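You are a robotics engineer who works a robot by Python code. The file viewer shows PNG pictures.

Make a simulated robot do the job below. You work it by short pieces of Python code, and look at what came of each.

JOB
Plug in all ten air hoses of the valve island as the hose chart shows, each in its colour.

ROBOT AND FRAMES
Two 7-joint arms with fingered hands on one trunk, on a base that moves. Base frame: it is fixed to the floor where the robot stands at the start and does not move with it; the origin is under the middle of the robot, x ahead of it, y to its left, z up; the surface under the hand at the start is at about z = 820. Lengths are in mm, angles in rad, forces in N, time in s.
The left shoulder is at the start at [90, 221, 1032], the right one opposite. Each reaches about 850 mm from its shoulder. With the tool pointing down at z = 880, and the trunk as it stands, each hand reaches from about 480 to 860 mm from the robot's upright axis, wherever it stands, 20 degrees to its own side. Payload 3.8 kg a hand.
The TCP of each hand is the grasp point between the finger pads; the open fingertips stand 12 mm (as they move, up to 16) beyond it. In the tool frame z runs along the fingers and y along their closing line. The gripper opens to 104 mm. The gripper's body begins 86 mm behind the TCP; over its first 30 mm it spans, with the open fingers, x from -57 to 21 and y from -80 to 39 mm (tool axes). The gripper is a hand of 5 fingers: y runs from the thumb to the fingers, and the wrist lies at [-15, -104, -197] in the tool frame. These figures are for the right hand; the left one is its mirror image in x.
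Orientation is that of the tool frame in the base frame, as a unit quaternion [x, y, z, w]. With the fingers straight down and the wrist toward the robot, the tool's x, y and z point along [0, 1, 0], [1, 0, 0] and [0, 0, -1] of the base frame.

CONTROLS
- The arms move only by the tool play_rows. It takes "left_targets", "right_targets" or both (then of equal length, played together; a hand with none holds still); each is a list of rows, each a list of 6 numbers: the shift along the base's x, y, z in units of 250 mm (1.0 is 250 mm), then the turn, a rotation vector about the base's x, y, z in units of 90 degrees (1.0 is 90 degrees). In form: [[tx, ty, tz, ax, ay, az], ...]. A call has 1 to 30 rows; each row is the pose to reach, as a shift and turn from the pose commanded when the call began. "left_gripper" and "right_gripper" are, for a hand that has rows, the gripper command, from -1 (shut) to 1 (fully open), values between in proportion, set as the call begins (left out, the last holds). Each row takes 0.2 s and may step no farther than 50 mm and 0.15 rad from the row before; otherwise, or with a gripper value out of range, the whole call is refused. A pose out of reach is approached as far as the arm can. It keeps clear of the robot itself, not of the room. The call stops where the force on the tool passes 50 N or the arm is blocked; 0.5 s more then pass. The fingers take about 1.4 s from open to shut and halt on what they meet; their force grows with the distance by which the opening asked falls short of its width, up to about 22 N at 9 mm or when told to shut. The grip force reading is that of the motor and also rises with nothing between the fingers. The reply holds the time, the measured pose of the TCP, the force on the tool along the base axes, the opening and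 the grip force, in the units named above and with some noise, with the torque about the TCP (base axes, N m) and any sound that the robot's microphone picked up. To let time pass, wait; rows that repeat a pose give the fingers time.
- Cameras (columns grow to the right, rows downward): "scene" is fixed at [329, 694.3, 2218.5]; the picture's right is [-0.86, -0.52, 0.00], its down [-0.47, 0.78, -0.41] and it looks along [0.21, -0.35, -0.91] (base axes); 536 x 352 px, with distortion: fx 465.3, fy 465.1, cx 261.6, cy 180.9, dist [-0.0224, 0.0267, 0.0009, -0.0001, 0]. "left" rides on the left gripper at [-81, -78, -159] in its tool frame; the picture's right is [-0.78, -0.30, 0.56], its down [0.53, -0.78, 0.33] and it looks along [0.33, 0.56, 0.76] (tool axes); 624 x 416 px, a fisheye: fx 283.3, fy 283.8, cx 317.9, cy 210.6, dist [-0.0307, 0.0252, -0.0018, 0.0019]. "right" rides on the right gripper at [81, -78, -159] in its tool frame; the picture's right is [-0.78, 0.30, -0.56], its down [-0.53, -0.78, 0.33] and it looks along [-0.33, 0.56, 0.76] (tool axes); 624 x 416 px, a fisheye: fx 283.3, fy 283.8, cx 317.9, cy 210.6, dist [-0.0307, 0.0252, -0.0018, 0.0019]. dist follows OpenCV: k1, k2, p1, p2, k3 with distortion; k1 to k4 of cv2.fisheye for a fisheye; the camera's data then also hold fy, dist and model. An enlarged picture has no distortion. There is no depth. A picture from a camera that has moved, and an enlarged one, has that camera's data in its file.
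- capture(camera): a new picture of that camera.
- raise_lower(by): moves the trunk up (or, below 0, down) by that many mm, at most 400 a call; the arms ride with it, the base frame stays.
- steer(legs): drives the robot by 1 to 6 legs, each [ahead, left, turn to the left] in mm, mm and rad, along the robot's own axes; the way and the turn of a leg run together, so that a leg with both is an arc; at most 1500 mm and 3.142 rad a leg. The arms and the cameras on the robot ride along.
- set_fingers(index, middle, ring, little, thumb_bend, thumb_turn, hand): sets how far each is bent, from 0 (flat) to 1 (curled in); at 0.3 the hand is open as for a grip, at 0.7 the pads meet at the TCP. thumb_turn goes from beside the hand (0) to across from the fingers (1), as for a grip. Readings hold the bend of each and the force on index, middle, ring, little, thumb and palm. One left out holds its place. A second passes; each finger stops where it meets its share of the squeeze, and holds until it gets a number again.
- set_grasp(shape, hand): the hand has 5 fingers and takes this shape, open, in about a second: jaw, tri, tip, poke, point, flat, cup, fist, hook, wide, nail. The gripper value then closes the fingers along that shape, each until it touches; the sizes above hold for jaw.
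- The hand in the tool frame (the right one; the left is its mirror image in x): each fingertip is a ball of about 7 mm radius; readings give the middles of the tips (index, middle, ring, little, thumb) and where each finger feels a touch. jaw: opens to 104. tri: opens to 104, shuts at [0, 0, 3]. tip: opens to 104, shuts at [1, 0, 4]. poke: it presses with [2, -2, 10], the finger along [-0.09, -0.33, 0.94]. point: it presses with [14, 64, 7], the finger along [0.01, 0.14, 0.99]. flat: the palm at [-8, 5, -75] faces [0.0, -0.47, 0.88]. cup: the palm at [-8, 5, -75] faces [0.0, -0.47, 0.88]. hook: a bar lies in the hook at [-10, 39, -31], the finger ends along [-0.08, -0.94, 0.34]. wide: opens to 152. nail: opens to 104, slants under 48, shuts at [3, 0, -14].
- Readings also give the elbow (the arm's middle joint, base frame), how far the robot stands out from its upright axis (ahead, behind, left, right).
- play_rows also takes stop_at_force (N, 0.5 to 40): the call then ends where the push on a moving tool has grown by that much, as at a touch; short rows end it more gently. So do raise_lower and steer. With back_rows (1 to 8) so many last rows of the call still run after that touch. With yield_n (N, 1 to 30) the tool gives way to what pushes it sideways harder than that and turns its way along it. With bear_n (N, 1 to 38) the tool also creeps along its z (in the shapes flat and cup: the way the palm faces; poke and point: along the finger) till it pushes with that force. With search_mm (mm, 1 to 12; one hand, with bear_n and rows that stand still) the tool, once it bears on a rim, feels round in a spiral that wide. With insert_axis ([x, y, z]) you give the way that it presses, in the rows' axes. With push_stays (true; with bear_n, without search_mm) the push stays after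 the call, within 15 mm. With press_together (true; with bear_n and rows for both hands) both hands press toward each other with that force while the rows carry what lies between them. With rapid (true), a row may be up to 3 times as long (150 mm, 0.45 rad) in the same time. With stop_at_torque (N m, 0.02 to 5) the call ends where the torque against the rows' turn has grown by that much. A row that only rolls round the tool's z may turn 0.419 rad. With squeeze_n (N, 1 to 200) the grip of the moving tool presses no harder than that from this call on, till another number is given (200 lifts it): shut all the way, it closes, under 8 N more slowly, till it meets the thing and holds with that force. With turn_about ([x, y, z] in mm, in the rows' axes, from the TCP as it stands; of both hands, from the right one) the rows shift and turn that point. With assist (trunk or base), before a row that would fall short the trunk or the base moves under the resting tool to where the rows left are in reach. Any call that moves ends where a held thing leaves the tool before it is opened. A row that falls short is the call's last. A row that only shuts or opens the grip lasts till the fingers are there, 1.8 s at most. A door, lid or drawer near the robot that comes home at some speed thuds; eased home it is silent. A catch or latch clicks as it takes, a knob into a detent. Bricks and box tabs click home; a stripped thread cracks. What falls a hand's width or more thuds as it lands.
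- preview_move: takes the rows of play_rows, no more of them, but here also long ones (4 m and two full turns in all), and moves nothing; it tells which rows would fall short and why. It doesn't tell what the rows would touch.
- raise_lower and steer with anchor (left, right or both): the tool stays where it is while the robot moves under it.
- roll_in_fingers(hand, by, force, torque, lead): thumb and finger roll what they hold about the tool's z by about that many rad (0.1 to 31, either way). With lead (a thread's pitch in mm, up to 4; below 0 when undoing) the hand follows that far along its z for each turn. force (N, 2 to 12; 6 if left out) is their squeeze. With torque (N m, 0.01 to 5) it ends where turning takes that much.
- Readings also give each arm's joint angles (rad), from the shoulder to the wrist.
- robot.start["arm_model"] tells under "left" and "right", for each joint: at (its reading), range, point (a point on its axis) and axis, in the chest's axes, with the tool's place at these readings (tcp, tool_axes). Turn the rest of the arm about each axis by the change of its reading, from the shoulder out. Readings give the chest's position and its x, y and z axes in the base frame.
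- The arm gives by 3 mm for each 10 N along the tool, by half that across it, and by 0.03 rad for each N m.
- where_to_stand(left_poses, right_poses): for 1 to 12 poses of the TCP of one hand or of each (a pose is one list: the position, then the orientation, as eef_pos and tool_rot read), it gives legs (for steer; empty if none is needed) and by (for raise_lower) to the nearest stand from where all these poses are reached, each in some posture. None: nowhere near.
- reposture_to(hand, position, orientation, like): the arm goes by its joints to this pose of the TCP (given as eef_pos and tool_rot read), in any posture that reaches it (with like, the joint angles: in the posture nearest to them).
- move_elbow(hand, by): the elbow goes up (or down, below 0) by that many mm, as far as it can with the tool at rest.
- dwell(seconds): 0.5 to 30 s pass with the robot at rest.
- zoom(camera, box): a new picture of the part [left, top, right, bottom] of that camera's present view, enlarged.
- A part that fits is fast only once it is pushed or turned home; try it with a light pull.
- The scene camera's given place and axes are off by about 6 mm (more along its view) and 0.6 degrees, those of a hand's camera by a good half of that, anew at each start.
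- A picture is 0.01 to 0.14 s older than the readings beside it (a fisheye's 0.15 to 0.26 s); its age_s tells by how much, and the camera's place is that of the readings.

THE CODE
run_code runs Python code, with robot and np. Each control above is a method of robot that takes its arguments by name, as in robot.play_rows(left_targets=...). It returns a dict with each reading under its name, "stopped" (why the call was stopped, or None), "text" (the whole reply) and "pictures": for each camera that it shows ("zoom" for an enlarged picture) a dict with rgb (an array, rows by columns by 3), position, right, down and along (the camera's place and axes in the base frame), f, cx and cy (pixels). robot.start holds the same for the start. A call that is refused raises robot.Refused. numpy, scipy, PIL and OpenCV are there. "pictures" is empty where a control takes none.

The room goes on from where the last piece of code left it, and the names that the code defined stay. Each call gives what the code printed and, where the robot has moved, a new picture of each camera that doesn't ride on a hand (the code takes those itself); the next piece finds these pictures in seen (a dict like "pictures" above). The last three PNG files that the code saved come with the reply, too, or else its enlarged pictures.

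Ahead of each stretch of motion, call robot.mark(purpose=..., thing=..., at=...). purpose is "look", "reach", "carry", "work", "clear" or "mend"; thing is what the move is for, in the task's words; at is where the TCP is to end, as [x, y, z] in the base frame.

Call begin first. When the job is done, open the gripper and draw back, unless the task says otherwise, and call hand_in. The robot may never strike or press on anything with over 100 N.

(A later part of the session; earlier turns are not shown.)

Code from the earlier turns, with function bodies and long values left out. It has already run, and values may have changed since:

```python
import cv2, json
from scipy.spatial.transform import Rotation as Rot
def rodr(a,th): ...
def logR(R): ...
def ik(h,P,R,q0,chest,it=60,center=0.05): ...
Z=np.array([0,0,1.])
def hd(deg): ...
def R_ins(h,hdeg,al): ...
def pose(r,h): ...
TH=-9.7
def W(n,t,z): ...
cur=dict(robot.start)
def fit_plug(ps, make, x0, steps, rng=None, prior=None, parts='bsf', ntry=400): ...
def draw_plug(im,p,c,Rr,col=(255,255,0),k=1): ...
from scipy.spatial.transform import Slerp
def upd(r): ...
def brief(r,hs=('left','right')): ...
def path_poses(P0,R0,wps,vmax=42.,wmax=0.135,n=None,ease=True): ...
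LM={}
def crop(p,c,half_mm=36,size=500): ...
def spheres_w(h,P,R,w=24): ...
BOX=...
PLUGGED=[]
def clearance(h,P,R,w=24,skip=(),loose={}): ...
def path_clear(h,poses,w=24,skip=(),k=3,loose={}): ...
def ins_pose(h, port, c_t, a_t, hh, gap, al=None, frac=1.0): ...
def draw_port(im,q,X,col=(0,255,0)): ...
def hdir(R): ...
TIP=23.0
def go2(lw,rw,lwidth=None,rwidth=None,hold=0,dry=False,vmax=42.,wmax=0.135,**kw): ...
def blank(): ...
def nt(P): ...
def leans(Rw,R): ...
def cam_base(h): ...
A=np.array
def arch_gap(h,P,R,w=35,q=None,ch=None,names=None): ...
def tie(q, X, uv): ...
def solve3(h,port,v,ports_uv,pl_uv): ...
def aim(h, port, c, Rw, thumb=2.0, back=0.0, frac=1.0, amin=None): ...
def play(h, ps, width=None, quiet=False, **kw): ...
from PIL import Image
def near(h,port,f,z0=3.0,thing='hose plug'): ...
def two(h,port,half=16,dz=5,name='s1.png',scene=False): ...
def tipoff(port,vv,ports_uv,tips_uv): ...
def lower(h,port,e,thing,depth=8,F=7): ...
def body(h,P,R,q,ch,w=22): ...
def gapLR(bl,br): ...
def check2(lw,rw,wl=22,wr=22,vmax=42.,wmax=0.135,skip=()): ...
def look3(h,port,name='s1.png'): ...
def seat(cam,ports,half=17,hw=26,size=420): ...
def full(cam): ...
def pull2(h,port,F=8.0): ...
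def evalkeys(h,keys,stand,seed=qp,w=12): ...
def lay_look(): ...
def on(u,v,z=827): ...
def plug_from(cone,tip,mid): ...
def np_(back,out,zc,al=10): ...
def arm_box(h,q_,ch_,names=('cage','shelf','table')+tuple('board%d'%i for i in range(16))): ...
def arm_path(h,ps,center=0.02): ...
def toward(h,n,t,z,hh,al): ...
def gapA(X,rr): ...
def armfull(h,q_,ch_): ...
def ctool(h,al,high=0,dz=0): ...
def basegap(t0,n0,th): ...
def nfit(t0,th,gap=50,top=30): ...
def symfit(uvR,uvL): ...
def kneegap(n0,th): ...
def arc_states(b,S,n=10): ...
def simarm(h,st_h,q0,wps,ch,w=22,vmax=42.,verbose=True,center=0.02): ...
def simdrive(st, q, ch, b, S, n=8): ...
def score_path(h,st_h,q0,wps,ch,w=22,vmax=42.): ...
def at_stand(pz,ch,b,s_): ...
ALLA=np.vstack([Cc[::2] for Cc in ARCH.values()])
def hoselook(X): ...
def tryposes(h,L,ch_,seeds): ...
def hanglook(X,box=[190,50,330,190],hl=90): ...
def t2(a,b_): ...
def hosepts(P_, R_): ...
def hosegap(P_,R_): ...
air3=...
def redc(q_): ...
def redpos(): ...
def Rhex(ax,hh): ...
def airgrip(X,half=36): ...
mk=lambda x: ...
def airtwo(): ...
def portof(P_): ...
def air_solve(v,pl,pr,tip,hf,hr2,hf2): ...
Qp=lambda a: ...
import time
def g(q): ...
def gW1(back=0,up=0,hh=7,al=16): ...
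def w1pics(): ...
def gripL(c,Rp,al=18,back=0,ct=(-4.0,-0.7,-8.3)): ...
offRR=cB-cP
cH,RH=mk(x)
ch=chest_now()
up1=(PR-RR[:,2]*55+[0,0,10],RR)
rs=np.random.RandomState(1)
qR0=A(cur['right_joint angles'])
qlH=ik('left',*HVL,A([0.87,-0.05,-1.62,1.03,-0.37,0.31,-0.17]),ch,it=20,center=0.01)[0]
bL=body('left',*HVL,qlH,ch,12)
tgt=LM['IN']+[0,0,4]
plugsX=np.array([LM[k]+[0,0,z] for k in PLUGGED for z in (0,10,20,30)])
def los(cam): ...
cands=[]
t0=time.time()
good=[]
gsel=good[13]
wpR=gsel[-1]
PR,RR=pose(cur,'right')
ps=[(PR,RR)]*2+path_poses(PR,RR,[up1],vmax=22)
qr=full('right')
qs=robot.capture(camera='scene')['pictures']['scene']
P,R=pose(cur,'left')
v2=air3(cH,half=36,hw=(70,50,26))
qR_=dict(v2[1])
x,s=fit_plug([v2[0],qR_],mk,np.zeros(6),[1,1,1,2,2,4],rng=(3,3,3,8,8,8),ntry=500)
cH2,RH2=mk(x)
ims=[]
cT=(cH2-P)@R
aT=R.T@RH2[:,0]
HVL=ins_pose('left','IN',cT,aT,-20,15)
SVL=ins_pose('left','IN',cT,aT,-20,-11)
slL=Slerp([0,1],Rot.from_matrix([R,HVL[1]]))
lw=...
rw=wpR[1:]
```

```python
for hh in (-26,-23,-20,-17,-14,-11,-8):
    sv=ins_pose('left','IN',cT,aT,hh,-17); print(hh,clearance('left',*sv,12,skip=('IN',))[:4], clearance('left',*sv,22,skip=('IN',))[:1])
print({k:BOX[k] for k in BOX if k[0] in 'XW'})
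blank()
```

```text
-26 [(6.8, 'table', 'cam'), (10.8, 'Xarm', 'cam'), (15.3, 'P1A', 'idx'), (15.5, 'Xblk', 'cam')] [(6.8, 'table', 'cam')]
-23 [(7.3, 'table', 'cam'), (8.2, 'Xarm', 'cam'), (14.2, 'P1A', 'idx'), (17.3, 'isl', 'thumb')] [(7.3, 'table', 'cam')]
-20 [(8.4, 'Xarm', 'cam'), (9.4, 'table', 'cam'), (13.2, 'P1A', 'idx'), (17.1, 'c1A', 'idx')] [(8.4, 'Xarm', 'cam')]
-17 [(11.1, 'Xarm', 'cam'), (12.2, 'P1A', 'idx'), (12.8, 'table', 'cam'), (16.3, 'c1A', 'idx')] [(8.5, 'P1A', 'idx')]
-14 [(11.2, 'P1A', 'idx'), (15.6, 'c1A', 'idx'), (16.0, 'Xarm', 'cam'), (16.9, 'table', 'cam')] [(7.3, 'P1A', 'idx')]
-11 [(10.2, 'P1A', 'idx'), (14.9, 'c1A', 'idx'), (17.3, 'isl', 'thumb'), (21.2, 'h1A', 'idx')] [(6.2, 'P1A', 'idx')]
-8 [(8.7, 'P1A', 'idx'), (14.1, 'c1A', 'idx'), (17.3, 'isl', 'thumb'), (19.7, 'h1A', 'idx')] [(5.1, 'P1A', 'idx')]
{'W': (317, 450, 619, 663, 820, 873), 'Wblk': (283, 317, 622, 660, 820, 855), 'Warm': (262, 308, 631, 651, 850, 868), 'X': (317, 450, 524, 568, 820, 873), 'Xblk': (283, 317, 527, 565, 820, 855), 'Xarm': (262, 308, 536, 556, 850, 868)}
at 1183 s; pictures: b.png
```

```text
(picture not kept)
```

```python
P,R=pose(cur,'left')
HVL=ins_pose('left','IN',cT,aT,-15,15); slL=Slerp([0,1],Rot.from_matrix([R,HVL[1]]))
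lw=[(W(318,545,1105),slL(0.25).as_matrix()),(W(312,480,1030),slL(0.7).as_matrix()),(HVL[0]-hdir(HVL[1])*28+[0,0,38],HVL[1]),HVL]
if check2(lw,rw,wl=12,wr=36,vmax=34,wmax=0.11,skip=('IN',)):
    robot.mark(purpose='carry',thing='red hose plug to IN',at=[float(v_) for v_ in HVL[0]])
    r=go2(lw,rw,vmax=34,wmax=0.11,hold=2)
    v=look3('left','IN')
```

```text
16 rows; hands (69, 'palm', 'idx', 15)
  left margin 0.39 fixed [(16.0, 'Xarm', 'cam', 15), (17.8, 'P1A', 'idx', 15)] arches [(18, 'B3', 'idx', [370, 391, 933], 15), (38, 'B1', 'thumb', [369, 544, 933], 15), (53, 'B2', 'idx', [370, 351, 931], 15)]
  right margin 0.21 fixed [(91.0, 'h3A', 'thumb', 15), (96.7, 'h2A', 'thumb', 15)] arches [(59, 'G', 'flange', [340, 109, 1103], 14), (69, 'B1', 'thumb', [394, 307, 1011], 15), (80, 'B3', 'thumb', [394, 367, 1034], 14)]
16 rows: ['every row is in reach']
t 1190.0 stopped None
  left pos [446.1, 365.6, 927.7] F [-0.1, 0.0, -0.3] w 7.8 ff [18.7, 0.1, 0.0, 0.0, 19.1, 0.0] q [0.75, -0.0, -1.48, 1.19, -0.48, 0.14, -0.25]
  right pos [357.1, 302.9, 1030.4] F [0.2, -0.5, 0.8] w 35.4 ff [0.0, 0.0, 0.1, 0.1, 0.0, 0.1] q [-0.47, 0.2, 0.86, 2.05, 1.93, -1.64, -2.57]
  > left_mean force: [-0.17, -0.48, -0.12]
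  > left_touch: [[-5.1, 5.3, -13.7], -, -, -, [-2.7, -7.5, -14.9]]
  > right_mean force: [-0.18, -0.39, -0.09]
  > left joints allow a turn about the tool's z of: [0.873, -0.698]
  > right joints allow a turn about the tool's z of: [1.745, -0.698]
  > stops so far: 4
at 1192 s; pictures: scene, s1.png
```

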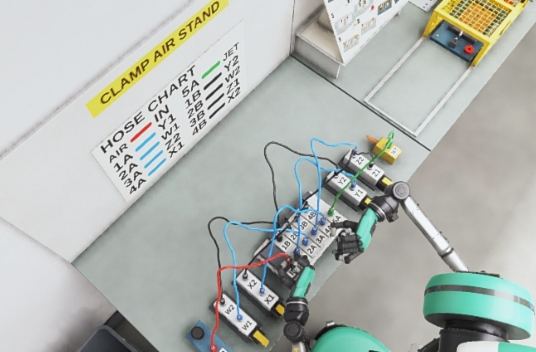

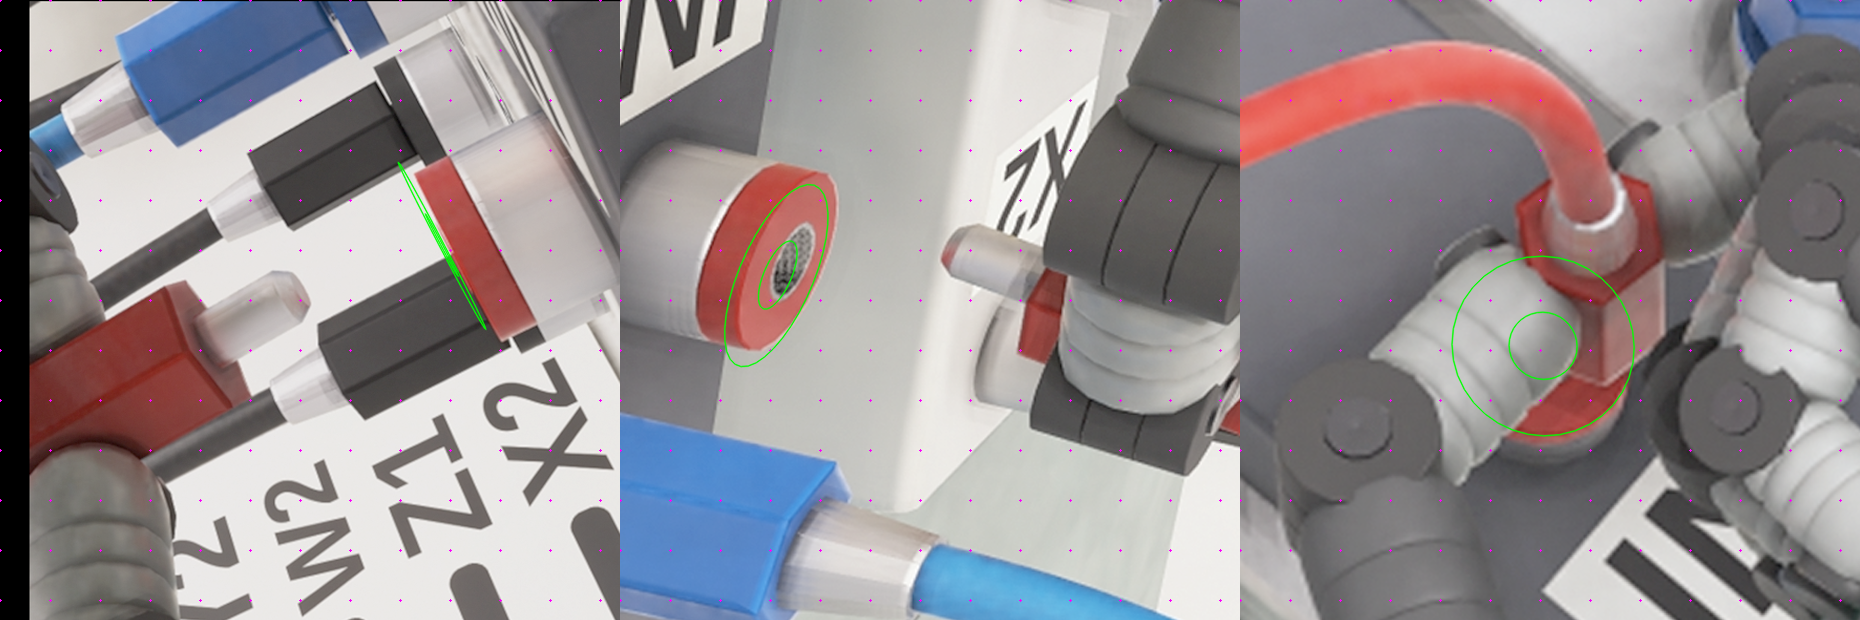

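```python
pu=[(459,256),(174,261),(294,348)]
c,Rw=solve3('left','IN',v,pu,[[(299,287),(217,338),None,None],[(331,250),None,None,None],[None,None,(352,238),(353,203)]])
qs=[tie(q_,LM['IN'],u_)[0] for q_,u_ in zip(v,pu)]
P,R=pose(cur,'left'); best=None
for k in (0,20,40):
    c0=c; R0=rodr(Rw[:,0],np.radians(k))@Rw
    x,s=fit_plug([qs[0]],mk,np.zeros(6),[.5,.5,.5,2,2,4],rng=(1,1,1,4,4,6),ntry=150,prior=lambda x:0.004*((x[:3]/0.7)**2).sum())
    if best is None or s>best[0]: best=(s,)+mk(x)
s,c4,R4=best; print(s,leans(R4,R),(c4+TIP*R4[:,0]-LM['IN']).round(1),'in hand',(R.T@R4).round(2))
ims=[]
for q_ in qs:
    im=(255*(q_['rgb']/255.)**0.7).astype(np.uint8).copy(); draw_plug(im,q_,c4,R4); draw_port(im,q_,LM['IN']); ims.append(im)
Image.fromarray(np.hstack(ims)).save('s1.png')
```

```text
res [ 1.9 -0.2 -1.7 -0.4  0.4  0.  -0.2 -0.6 -0.1  0.4]
cam shifts [array([-1.4, -1.1,  1. ]), array([ 1. , -1.3, -0.9]), array([-0.6, -0.7,  0.1])]
lean fwd,left [4.7, -0.4] tip-port d,left,z [-5.3 -2.  15. ]
0.3001580109920653 (np.float64(-10.5), np.float64(8.6)) [-1.3 -5.3 15.6] in hand [[-0.91  0.07  0.4 ]
 [ 0.15 -0.86  0.49]
 [ 0.38  0.5   0.78]]
at 1192 s; pictures: s1.png
```

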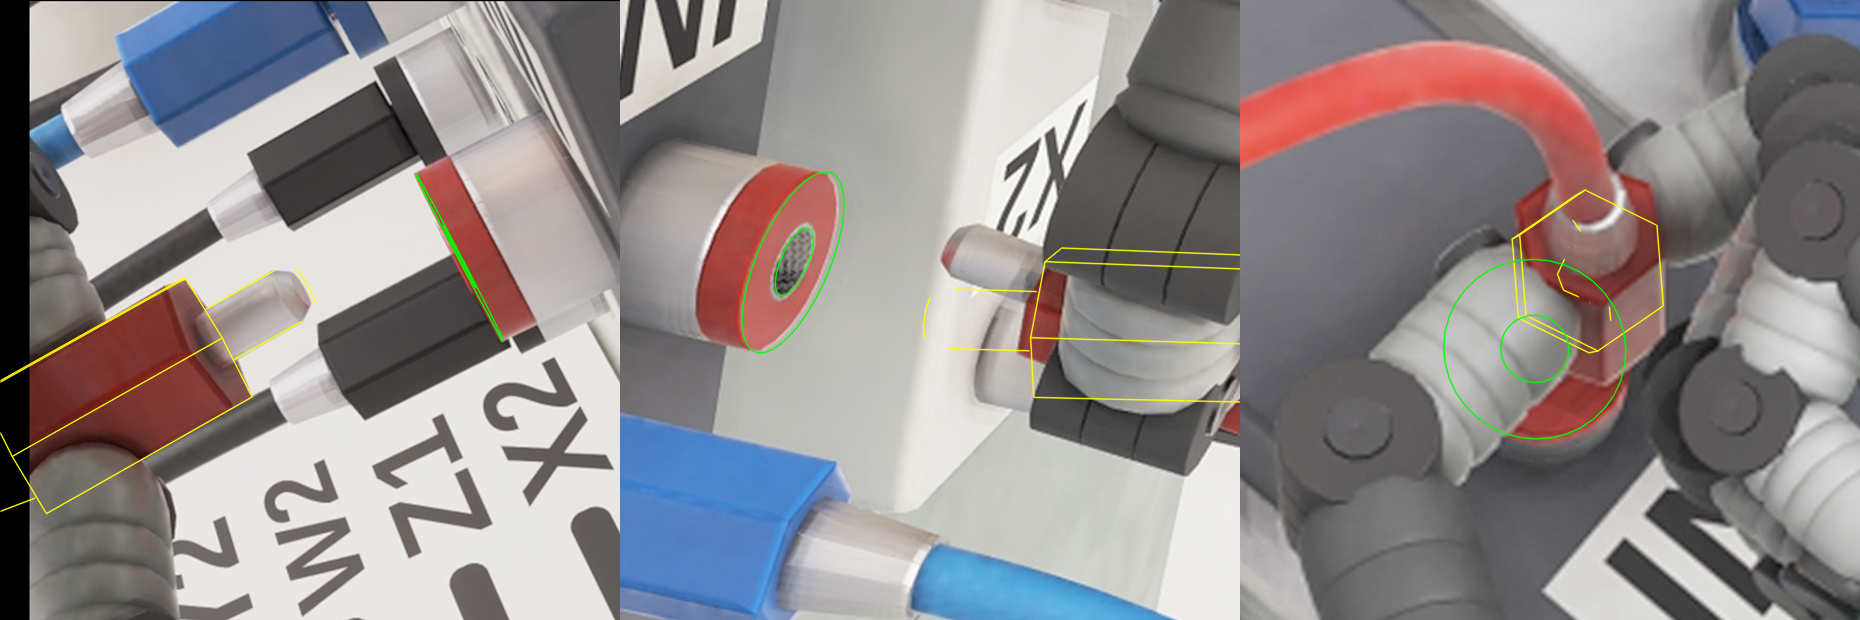

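```python
c,Rw=solve3('left','IN',v,pu,[[(305,284),(217,338),None,None],[(329,249),None,None,None],[None,None,(351,238),(353,203)]])
best=None
for k in (0,15,30,45):
    c0=c; R0=rodr(Rw[:,0],np.radians(k))@Rw
    x,s=fit_plug([qs[0],qs[2]],mk,np.zeros(6),[.4,.4,.4,1,1,4],prior=lambda x:0.004*(((x/A([0.7,0.7,0.7,2,2,15]))**2).sum()))
    if best is None or s>best[0]: best=(s,)+mk(x)
s,c4,R4=best; d=hdir(R); tp=c4+TIP*R4[:,0]-LM['IN']; print(s,leans(R4,R),A([tp@d,tp@np.cross(Z,d),tp[2]]).round(1),'in hand',((c4-P)@R).round(1),(R.T@R4).round(2))
ims=[]
for q_ in qs:
    im=(255*(q_['rgb']/255.)**0.7).astype(np.uint8).copy(); draw_plug(im,q_,c4,R4); draw_port(im,q_,LM['IN']); ims.append(im)
Image.fromarray(np.hstack(ims)).save('s1.png')
```

```text
res [ 0.8  0.4 -0.8 -0.8  0.2 -0.1  0.  -0.5 -0.3  0.4]
cam shifts [array([-1.4, -1.1,  1. ]), array([ 1. , -1.3, -0.9]), array([-0.6, -0.7,  0.1])]
lean fwd,left [4.8, -0.5] tip-port d,left,z [-5.4 -2.  14.7]
0.19479076857899727 (np.float64(5.1), np.float64(-0.4)) [-5.2 -2.  15.4] in hand [ -8.3   1.8 -11.8] [[-0.99  0.05  0.11]
 [-0.   -0.91  0.42]
 [ 0.12  0.41  0.9 ]]
at 1192 s; pictures: s1.png
```

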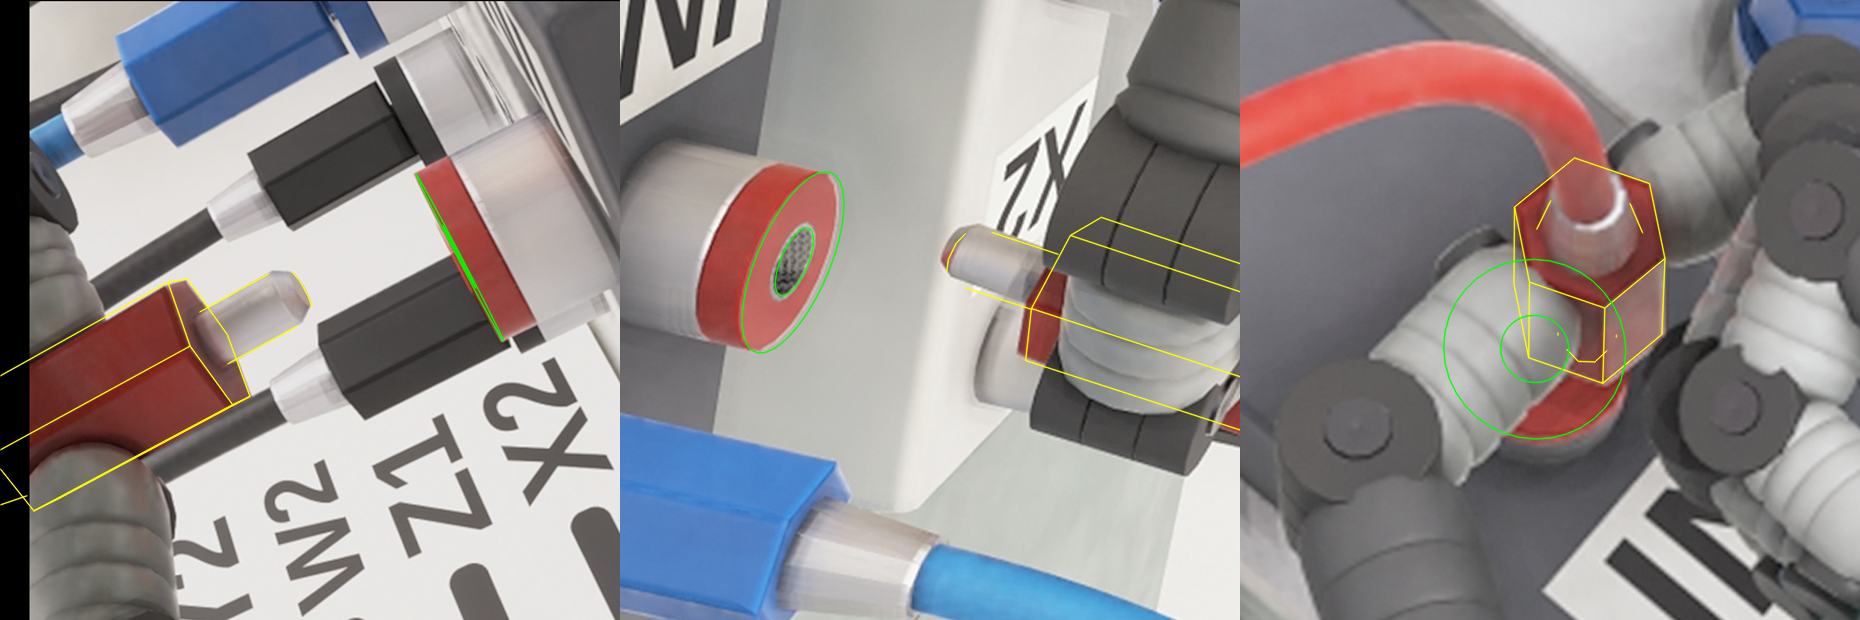

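```python
P,R=pose(cur,'left')
def aimT(c,Rw,turn=0,thumb=0.7,back=0,frac=1.0):
    f=aim('left','IN',c,Rw,thumb=thumb,back=back,frac=frac); Q=rodr(Z,np.radians(turn))
    def f2(z):
        p_,r_=f(z); o=LM['IN']; return (o+Q@(p_-o),Q@r_)
    return f2
for frac in (1,0.6):
  for turn in (0,3,5,7,10):
    f=aimT(c4,R4,turn,frac=frac); print(frac,turn,'seated',clearance('left',*f(-11),12,skip=('IN',))[:3],'slid',clearance('left',*f(-18),12,skip=('IN',))[:3])
blank()
```

```text
1 0 seated [(2.2, 'table', 'cam'), (11.0, 'Xarm', 'cam'), (14.3, 'P1A', 'idx')] slid [(-2.0, 'table', 'cam'), (11.1, 'Xarm', 'boom'), (13.1, 'X', 'thumb')]
1 3 seated [(7.1, 'table', 'cam'), (12.9, 'P1A', 'idx'), (15.9, 'Xarm', 'cam')] slid [(3.8, 'table', 'cam'), (12.9, 'P1A', 'idx'), (13.8, 'isl', 'thumb')]
1 5 seated [(10.5, 'table', 'cam'), (12.0, 'P1A', 'idx'), (18.7, 'c1A', 'idx')] slid [(7.6, 'table', 'cam'), (12.0, 'P1A', 'idx'), (13.8, 'isl', 'thumb')]
1 7 seated [(11.0, 'P1A', 'idx'), (13.9, 'table', 'cam'), (18.1, 'c1A', 'idx')] slid [(11.0, 'P1A', 'idx'), (11.3, 'table', 'cam'), (13.4, 'c1A', 'idx')]
1 10 seated [(9.7, 'P1A', 'idx'), (17.2, 'c1A', 'idx'), (18.8, 'table', 'cam')] slid [(9.7, 'P1A', 'idx'), (12.4, 'c1A', 'idx'), (13.8, 'isl', 'thumb')]
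0.6 0 seated [(7.6, 'table', 'cam'), (9.9, 'Xarm', 'cam'), (13.3, 'P1A', 'idx')] slid [(2.5, 'table', 'cam'), (12.3, 'Xarm', 'cam'), (13.3, 'P1A', 'idx')]
0.6 3 seated [(11.9, 'P1A', 'idx'), (12.0, 'table', 'cam'), (15.0, 'Xarm', 'cam')] slid [(7.7, 'table', 'cam'), (11.9, 'P1A', 'idx'), (13.9, 'isl', 'thumb')]
0.6 5 seated [(11.0, 'P1A', 'idx'), (15.0, 'table', 'cam'), (18.2, 'c1A', 'idx')] slid [(11.0, 'P1A', 'idx'), (11.2, 'table', 'cam'), (13.5, 'c1A', 'idx')]
0.6 7 seated [(10.1, 'P1A', 'idx'), (17.6, 'c1A', 'idx'), (18.1, 'table', 'cam')] slid [(10.1, 'P1A', 'idx'), (12.8, 'c1A', 'idx'), (13.9, 'isl', 'thumb')]
0.6 10 seated [(8.9, 'P1A', 'idx'), (16.8, 'c1A', 'idx'), (19.9, 'h1A', 'idx')] slid [(8.9, 'P1A', 'idx'), (11.8, 'c1A', 'idx'), (13.9, 'isl', 'thumb')]
at 1192 s; pictures: b.png
```

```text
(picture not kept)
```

```python
f=aimT(c4,R4,6,frac=0.9)
r=near('left','IN',f,3.0,thing='red hose plug')
vv=two('left','IN')
```

```text
clear [(8.1, 'P1A', 'idx', 3), (13.3, 'table', 'cam', 3), (16.3, 'c1A', 'idx', 3)]
t 1193.7 stopped None
  left pos [449.8, 367.8, 916.4] F [-0.2, 0.1, 0.9] w 7.7 ff [18.3, 0.1, 0.0, 0.1, 18.1, 0.0] q [0.52, -0.07, -1.26, 1.14, -0.57, 0.16, -0.47]
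  > left_touch: [[-5.2, 5.6, -13.5], -, -, -, [-4.4, -8.5, -14.4]]
  > left joints allow a turn about the tool's z of: [1.047, -0.349]
  > stops so far: 4
at 1195 s; pictures: scene, s1.png
```

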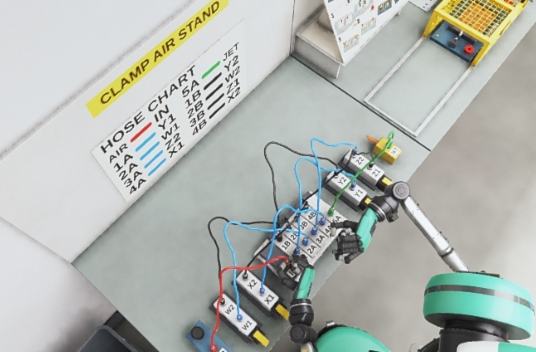

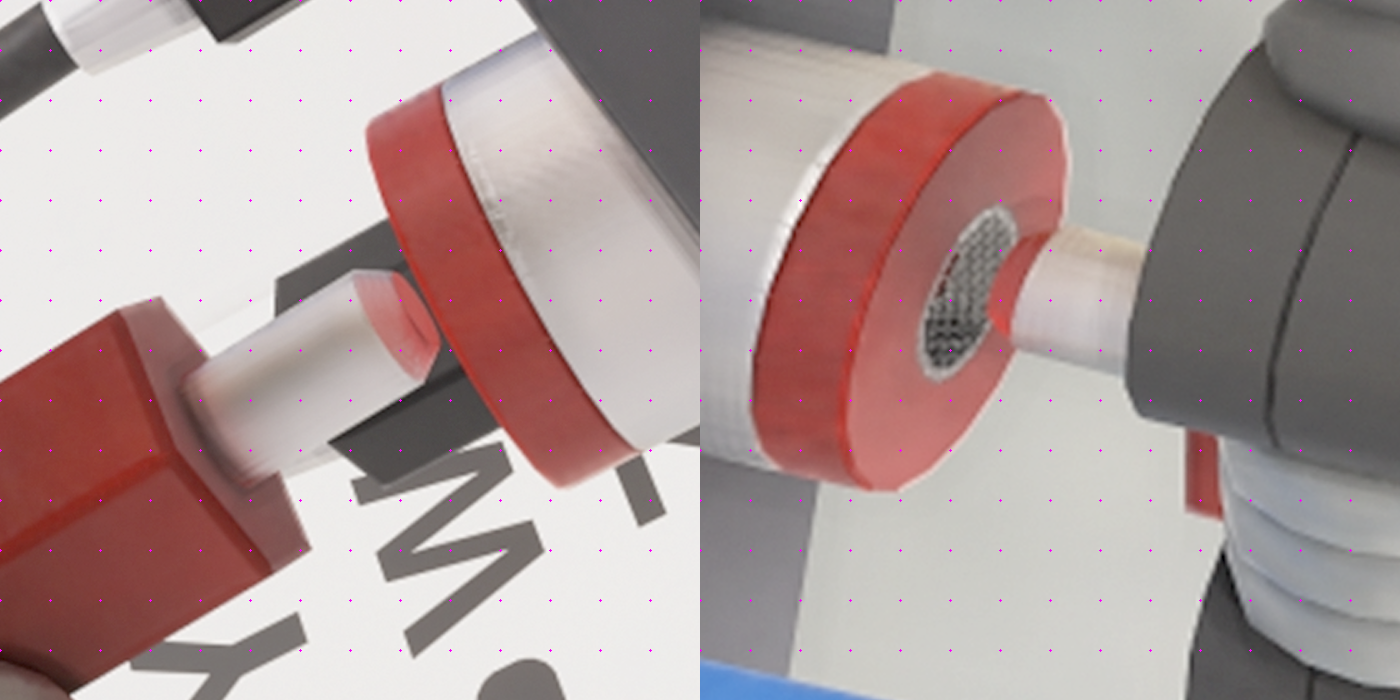

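```python
e=tipoff('IN',vv,[(464,309),(268,295)],[(418,309),(309,281)])
if np.hypot(*e[:2])<2.5:
    r=lower('left','IN',e,'red hose plug',depth=8,F=7)
    vv=two('left','IN',half=22,dz=10)
```

```text
tip - mouth [-1.32 -0.01  1.71]
t 1196.8 stopped None
  left pos [451.1, 366.7, 909.1] F [0.1, -0.3, 6.7] w 7.5 ff [18.5, 0.0, 0.0, 0.0, 18.9, 0.0] q [0.52, -0.09, -1.26, 1.09, -0.45, 0.19, -0.59]
  > left_touch: [[-4.8, 6.4, -15.5], -, -, -, [-3.6, -8.3, -15.0]]
  > left joints allow a turn about the tool's z of: [1.571, -0.175]
  > stops so far: 4
tip depth -5.6
at 1197 s; pictures: scene, s1.png
```

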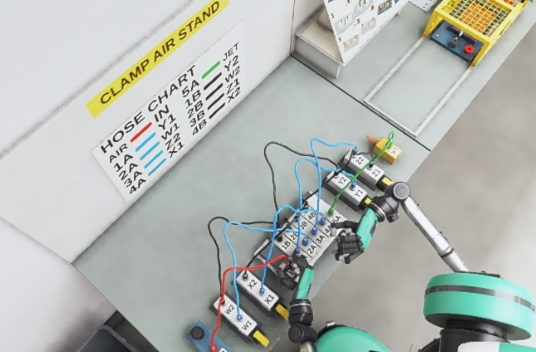

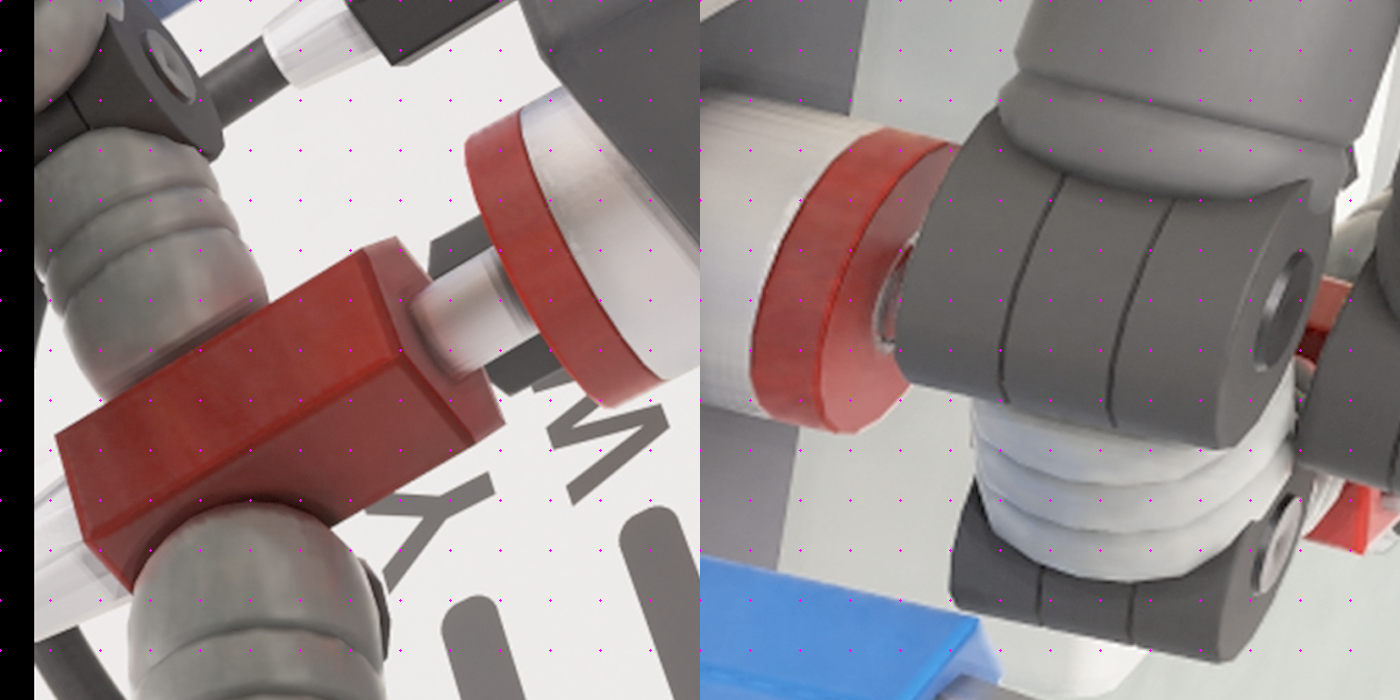

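```python
v=look3('left','IN')
P,R=pose(cur,'left')
qsc=dict(v[2]); qsc['position']=v[2]['position']+A([-0.6,-0.7,0.1])
qlf=tie(vv[0],LM['IN'],(535,274))[0]
c0=LM['IN']+[0,0,19]; R0=rodr(Z,np.radians(6))@Rhex(-Z,np.degrees(np.arctan2(R4[1,2],R4[0,2]))-TH)
x,s=fit_plug([qlf,qsc],mk,np.zeros(6),[.4,.4,.4,1,1,4],rng=(1,1,1,4,4,8),ntry=300,parts='bf',prior=lambda x:0.004*((((mk(x)[0]+19*mk(x)[1][:,0]-LM['IN'])[:2]/0.4)**2).sum()))
c5,R5=mk(x); print(x.round(1),s,leans(R5,R))
ims=[]
for q_ in (qlf,crop(qsc,LM['IN']+[0,0,20],22,700)):
    im=(255*(q_['rgb']/255.)**0.7).astype(np.uint8).copy(); draw_plug(im,q_,c5,R5); draw_port(im,q_,LM['IN']); ims.append(im)
Image.fromarray(np.hstack(ims)).save('s1.png')
```

```text
[ 0.7  0.2  0.5  1.6  2.3 -3.4] 0.26154591147625367 (np.float64(2.6), np.float64(-0.9))
at 1197 s; pictures: s1.png
```

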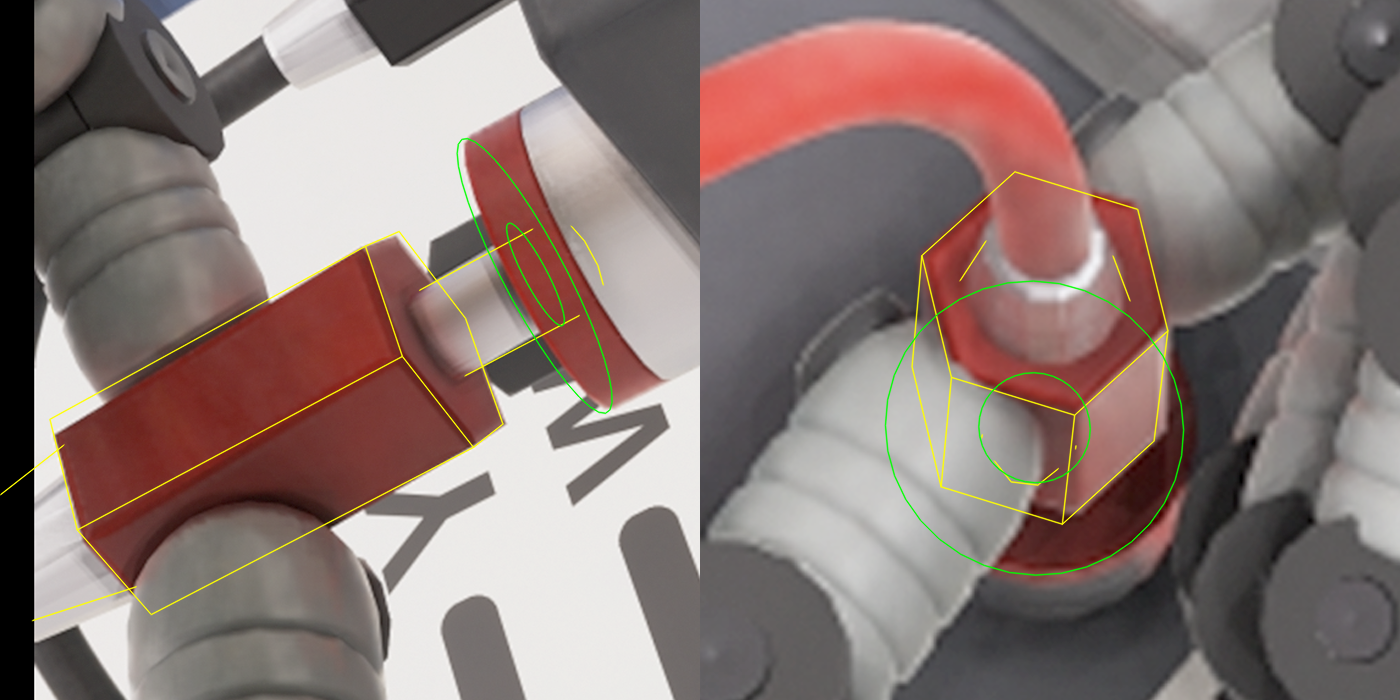

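```python
P,R=pose(cur,'left'); d=hdir(R); sh=-d*1.0
robot.mark(purpose='work',thing='press red hose plug home in IN',at=[float(v_) for v_ in P+[0,0,-7]])
r=upd(robot.play_rows(left_targets=[[sh[0]/250,sh[1]/250,0,0,0,0]]*6,bear_n=26,insert_axis=[0,0,-1])); brief(r,['left'])
vv=two('left','IN',half=22,dz=10,scene=True)
```

```text
t 1198.5 stopped None
  left pos [450.2, 365.3, 898.5] F [-1.3, 4.1, 21.6] w 7.9 ff [19.5, 0.0, 0.0, 0.1, 24.1, 0.0] q [0.5, -0.12, -1.23, 1.02, -0.46, 0.24, -0.63]
  > left_mean force: [-0.81, 2.07, 17.48]
  > left_touch: [[-3.3, 5.4, -15.1], -, -, -, [0.9, -7.7, -15.7]]
  > right_mean force: [0.0, -0.1, 0.03]
  > left joints allow a turn about the tool's z of: [1.396, 0.0]
  > heard: snap
  > stops so far: 4
at 1198 s; pictures: scene, s1.png
```

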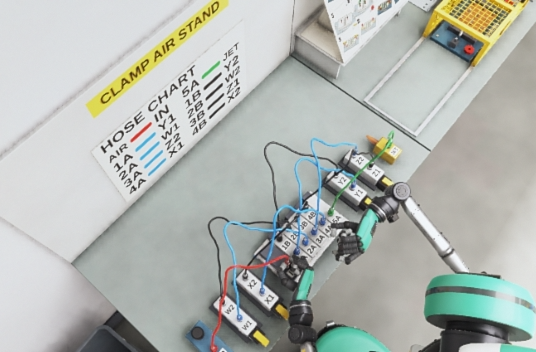

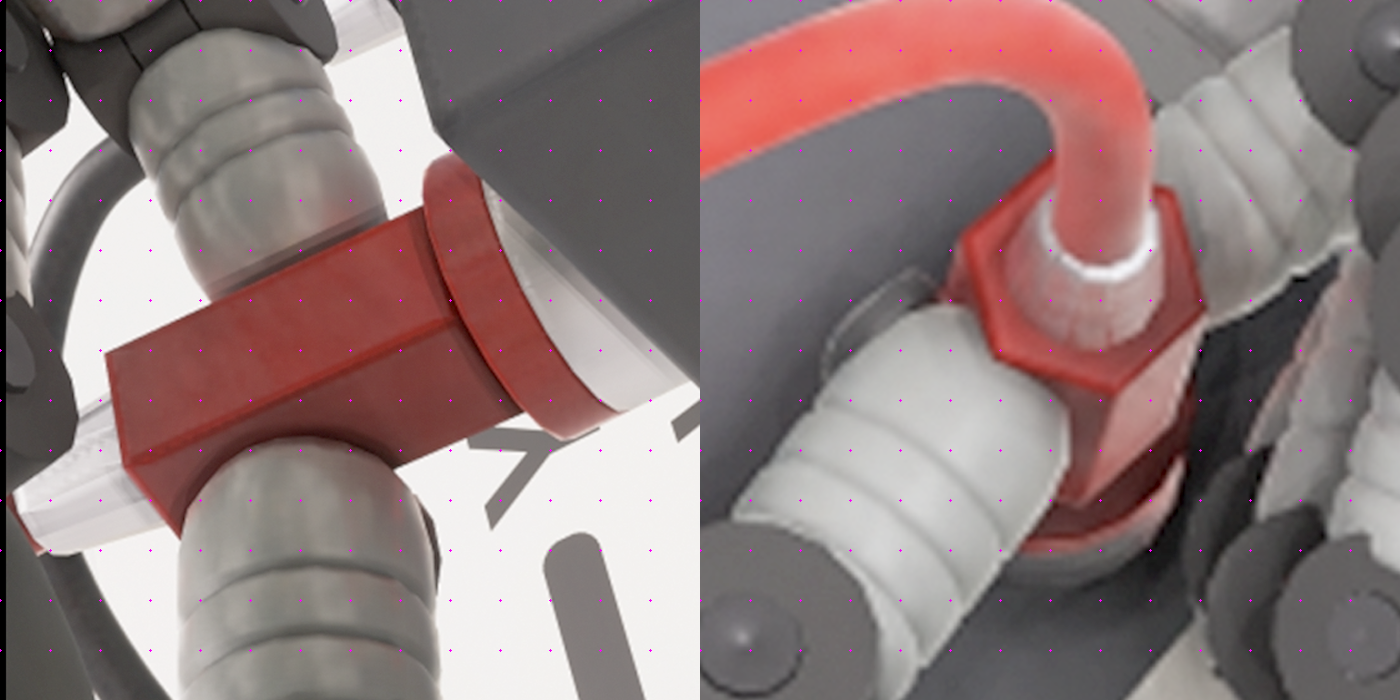

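```python
r=pull2('left','IN',F=2.5); vv=two('left','IN',half=22,dz=10,scene=True)
```

```text
t 1199.5 stopped None
  left pos [451.3, 367.0, 902.0] F [-0.5, -2.0, -0.6] w 7.8 ff [21.5, 0.0, 0.0, 0.1, 19.8, 0.0] q [0.52, -0.09, -1.26, 1.06, -0.39, 0.2, -0.66]
  > left_mean force: [-0.16, -1.24, 0.21]
  > left_touch: [[-4.3, 6.4, -14.1], -, -, -, [-2.3, -7.9, -15.9]]
  > right_mean force: [-0.06, -0.3, -0.18]
  > left joints allow a turn about the tool's z of: [1.396, -0.175]
  > stops so far: 4
at 1200 s; pictures: scene, s1.png
```

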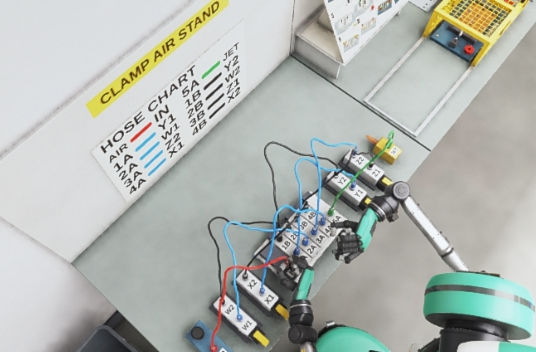

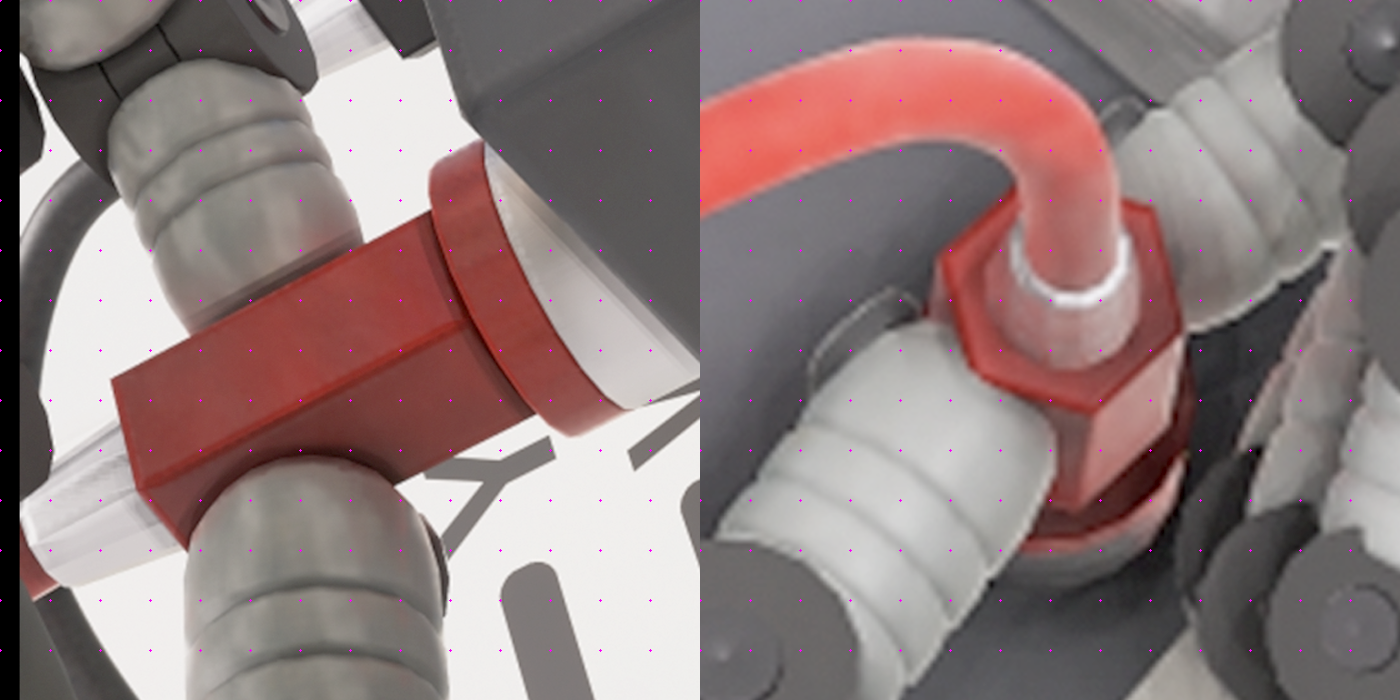

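```python
r=upd(robot.play_rows(left_targets=[[0,0,s/250,0,0,0] for s in (1.4,2.2,2.2,2.2)])); brief(r,['left']); vv=two('left','IN',half=22,dz=10,scene=True)
```

```text
t 1201.4 stopped None
  left pos [450.3, 367.6, 901.9] F [-1.8, -1.4, -5.6] w 7.9 ff [20.9, 0.0, 0.1, 0.0, 20.1, 0.0] q [0.53, -0.08, -1.29, 1.07, -0.31, 0.19, -0.71]
  > left_mean force: [-0.74, -0.74, -1.45]
  > left_touch: [[-4.6, 6.1, -13.8], -, -, -, [-2.4, -8.4, -16.2]]
  > right_mean force: [-0.02, 0.21, -0.03]
  > left joints allow a turn about the tool's z of: [1.571, -0.349]
  > stops so far: 4
at 1201 s; pictures: scene, s1.png
```

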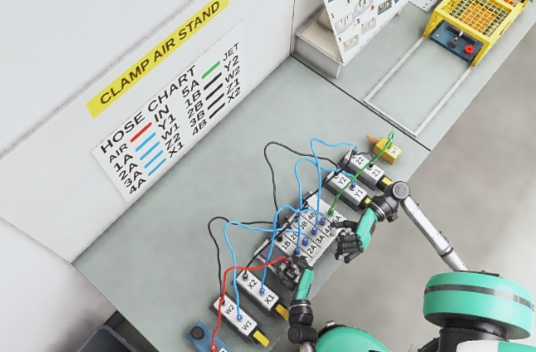

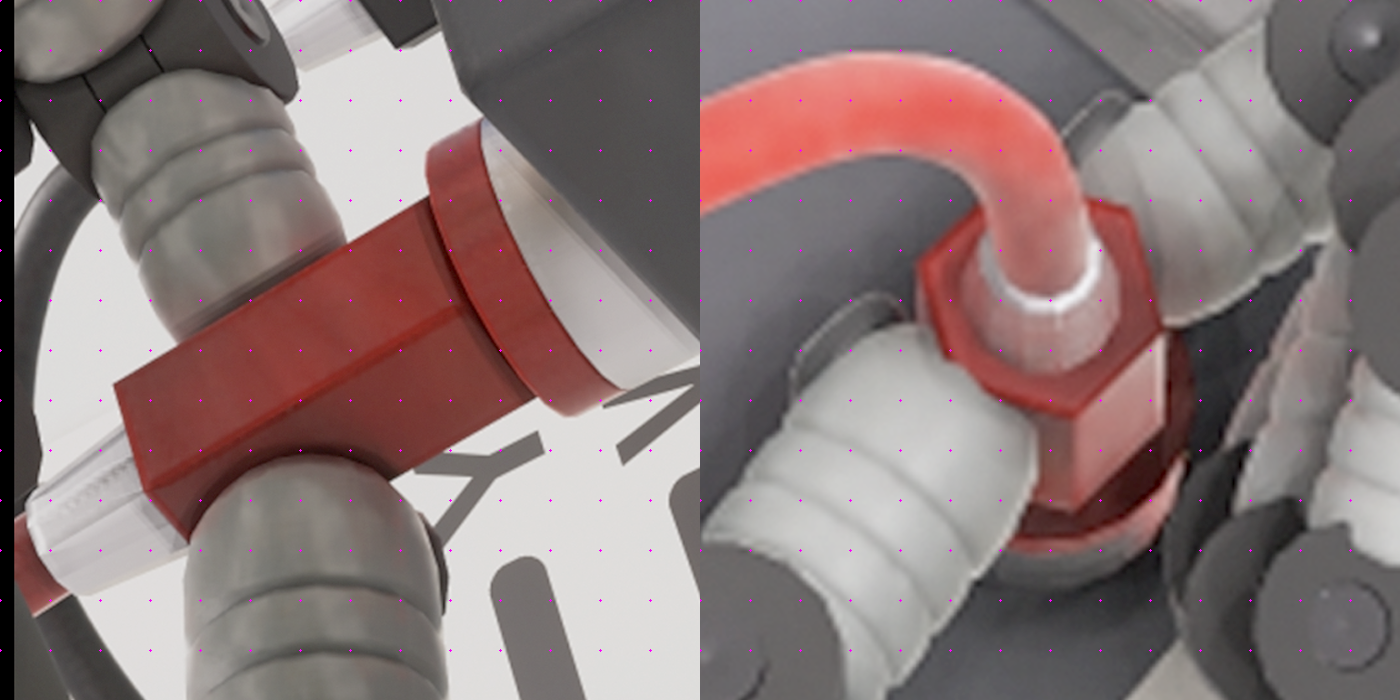

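```python
h='left'; P,R=pose(cur,h); d=hdir(R); P1=P+[0,0,-2.5]
ps=[(P1,R)]*3+path_poses(P1,R,[(P1-d*16+[0,0,4],R),(P1-d*46+[0,0,46],R)],vmax=16,ease=False)
print(path_clear(h,ps,w=20,skip=('IN',)))
robot.mark(purpose='clear',thing='red hose plug in IN',at=[float(v_) for v_ in ps[-1][0]])
r=play(h,ps+[ps[-1]],width=21)
if 'IN' not in PLUGGED: PLUGGED.append('IN')
print(nt(cam_base('left')['position']))
Image.fromarray(np.vstack([seat('left',['IN','1A','2A','3A'],size=460),seat('left',['1B','2B','3B','4B'],size=460),seat('left',['4A','5A','X1','X2'],size=460)])).save('s1.png')
```

```text
[(8.1, 'P1A', 'idx', 0), (12.6, 'table', 'cam', 0), (14.1, 'c1A', 'idx', 0)]
t 1204.0 stopped None
  left pos [407.7, 382.6, 947.0] F [-0.7, 0.3, -0.1] w 20.9 ff [0.0, 0.1, 0.0, 0.1, 0.0, 0.1] q [0.53, 0.11, -1.36, 1.46, -0.19, -0.02, -0.77]
  > left joints allow a turn about the tool's z of: [1.92, -1.047]
  > stops so far: 4
[183, 548, 887]
at 1204 s; pictures: scene, s1.png
```

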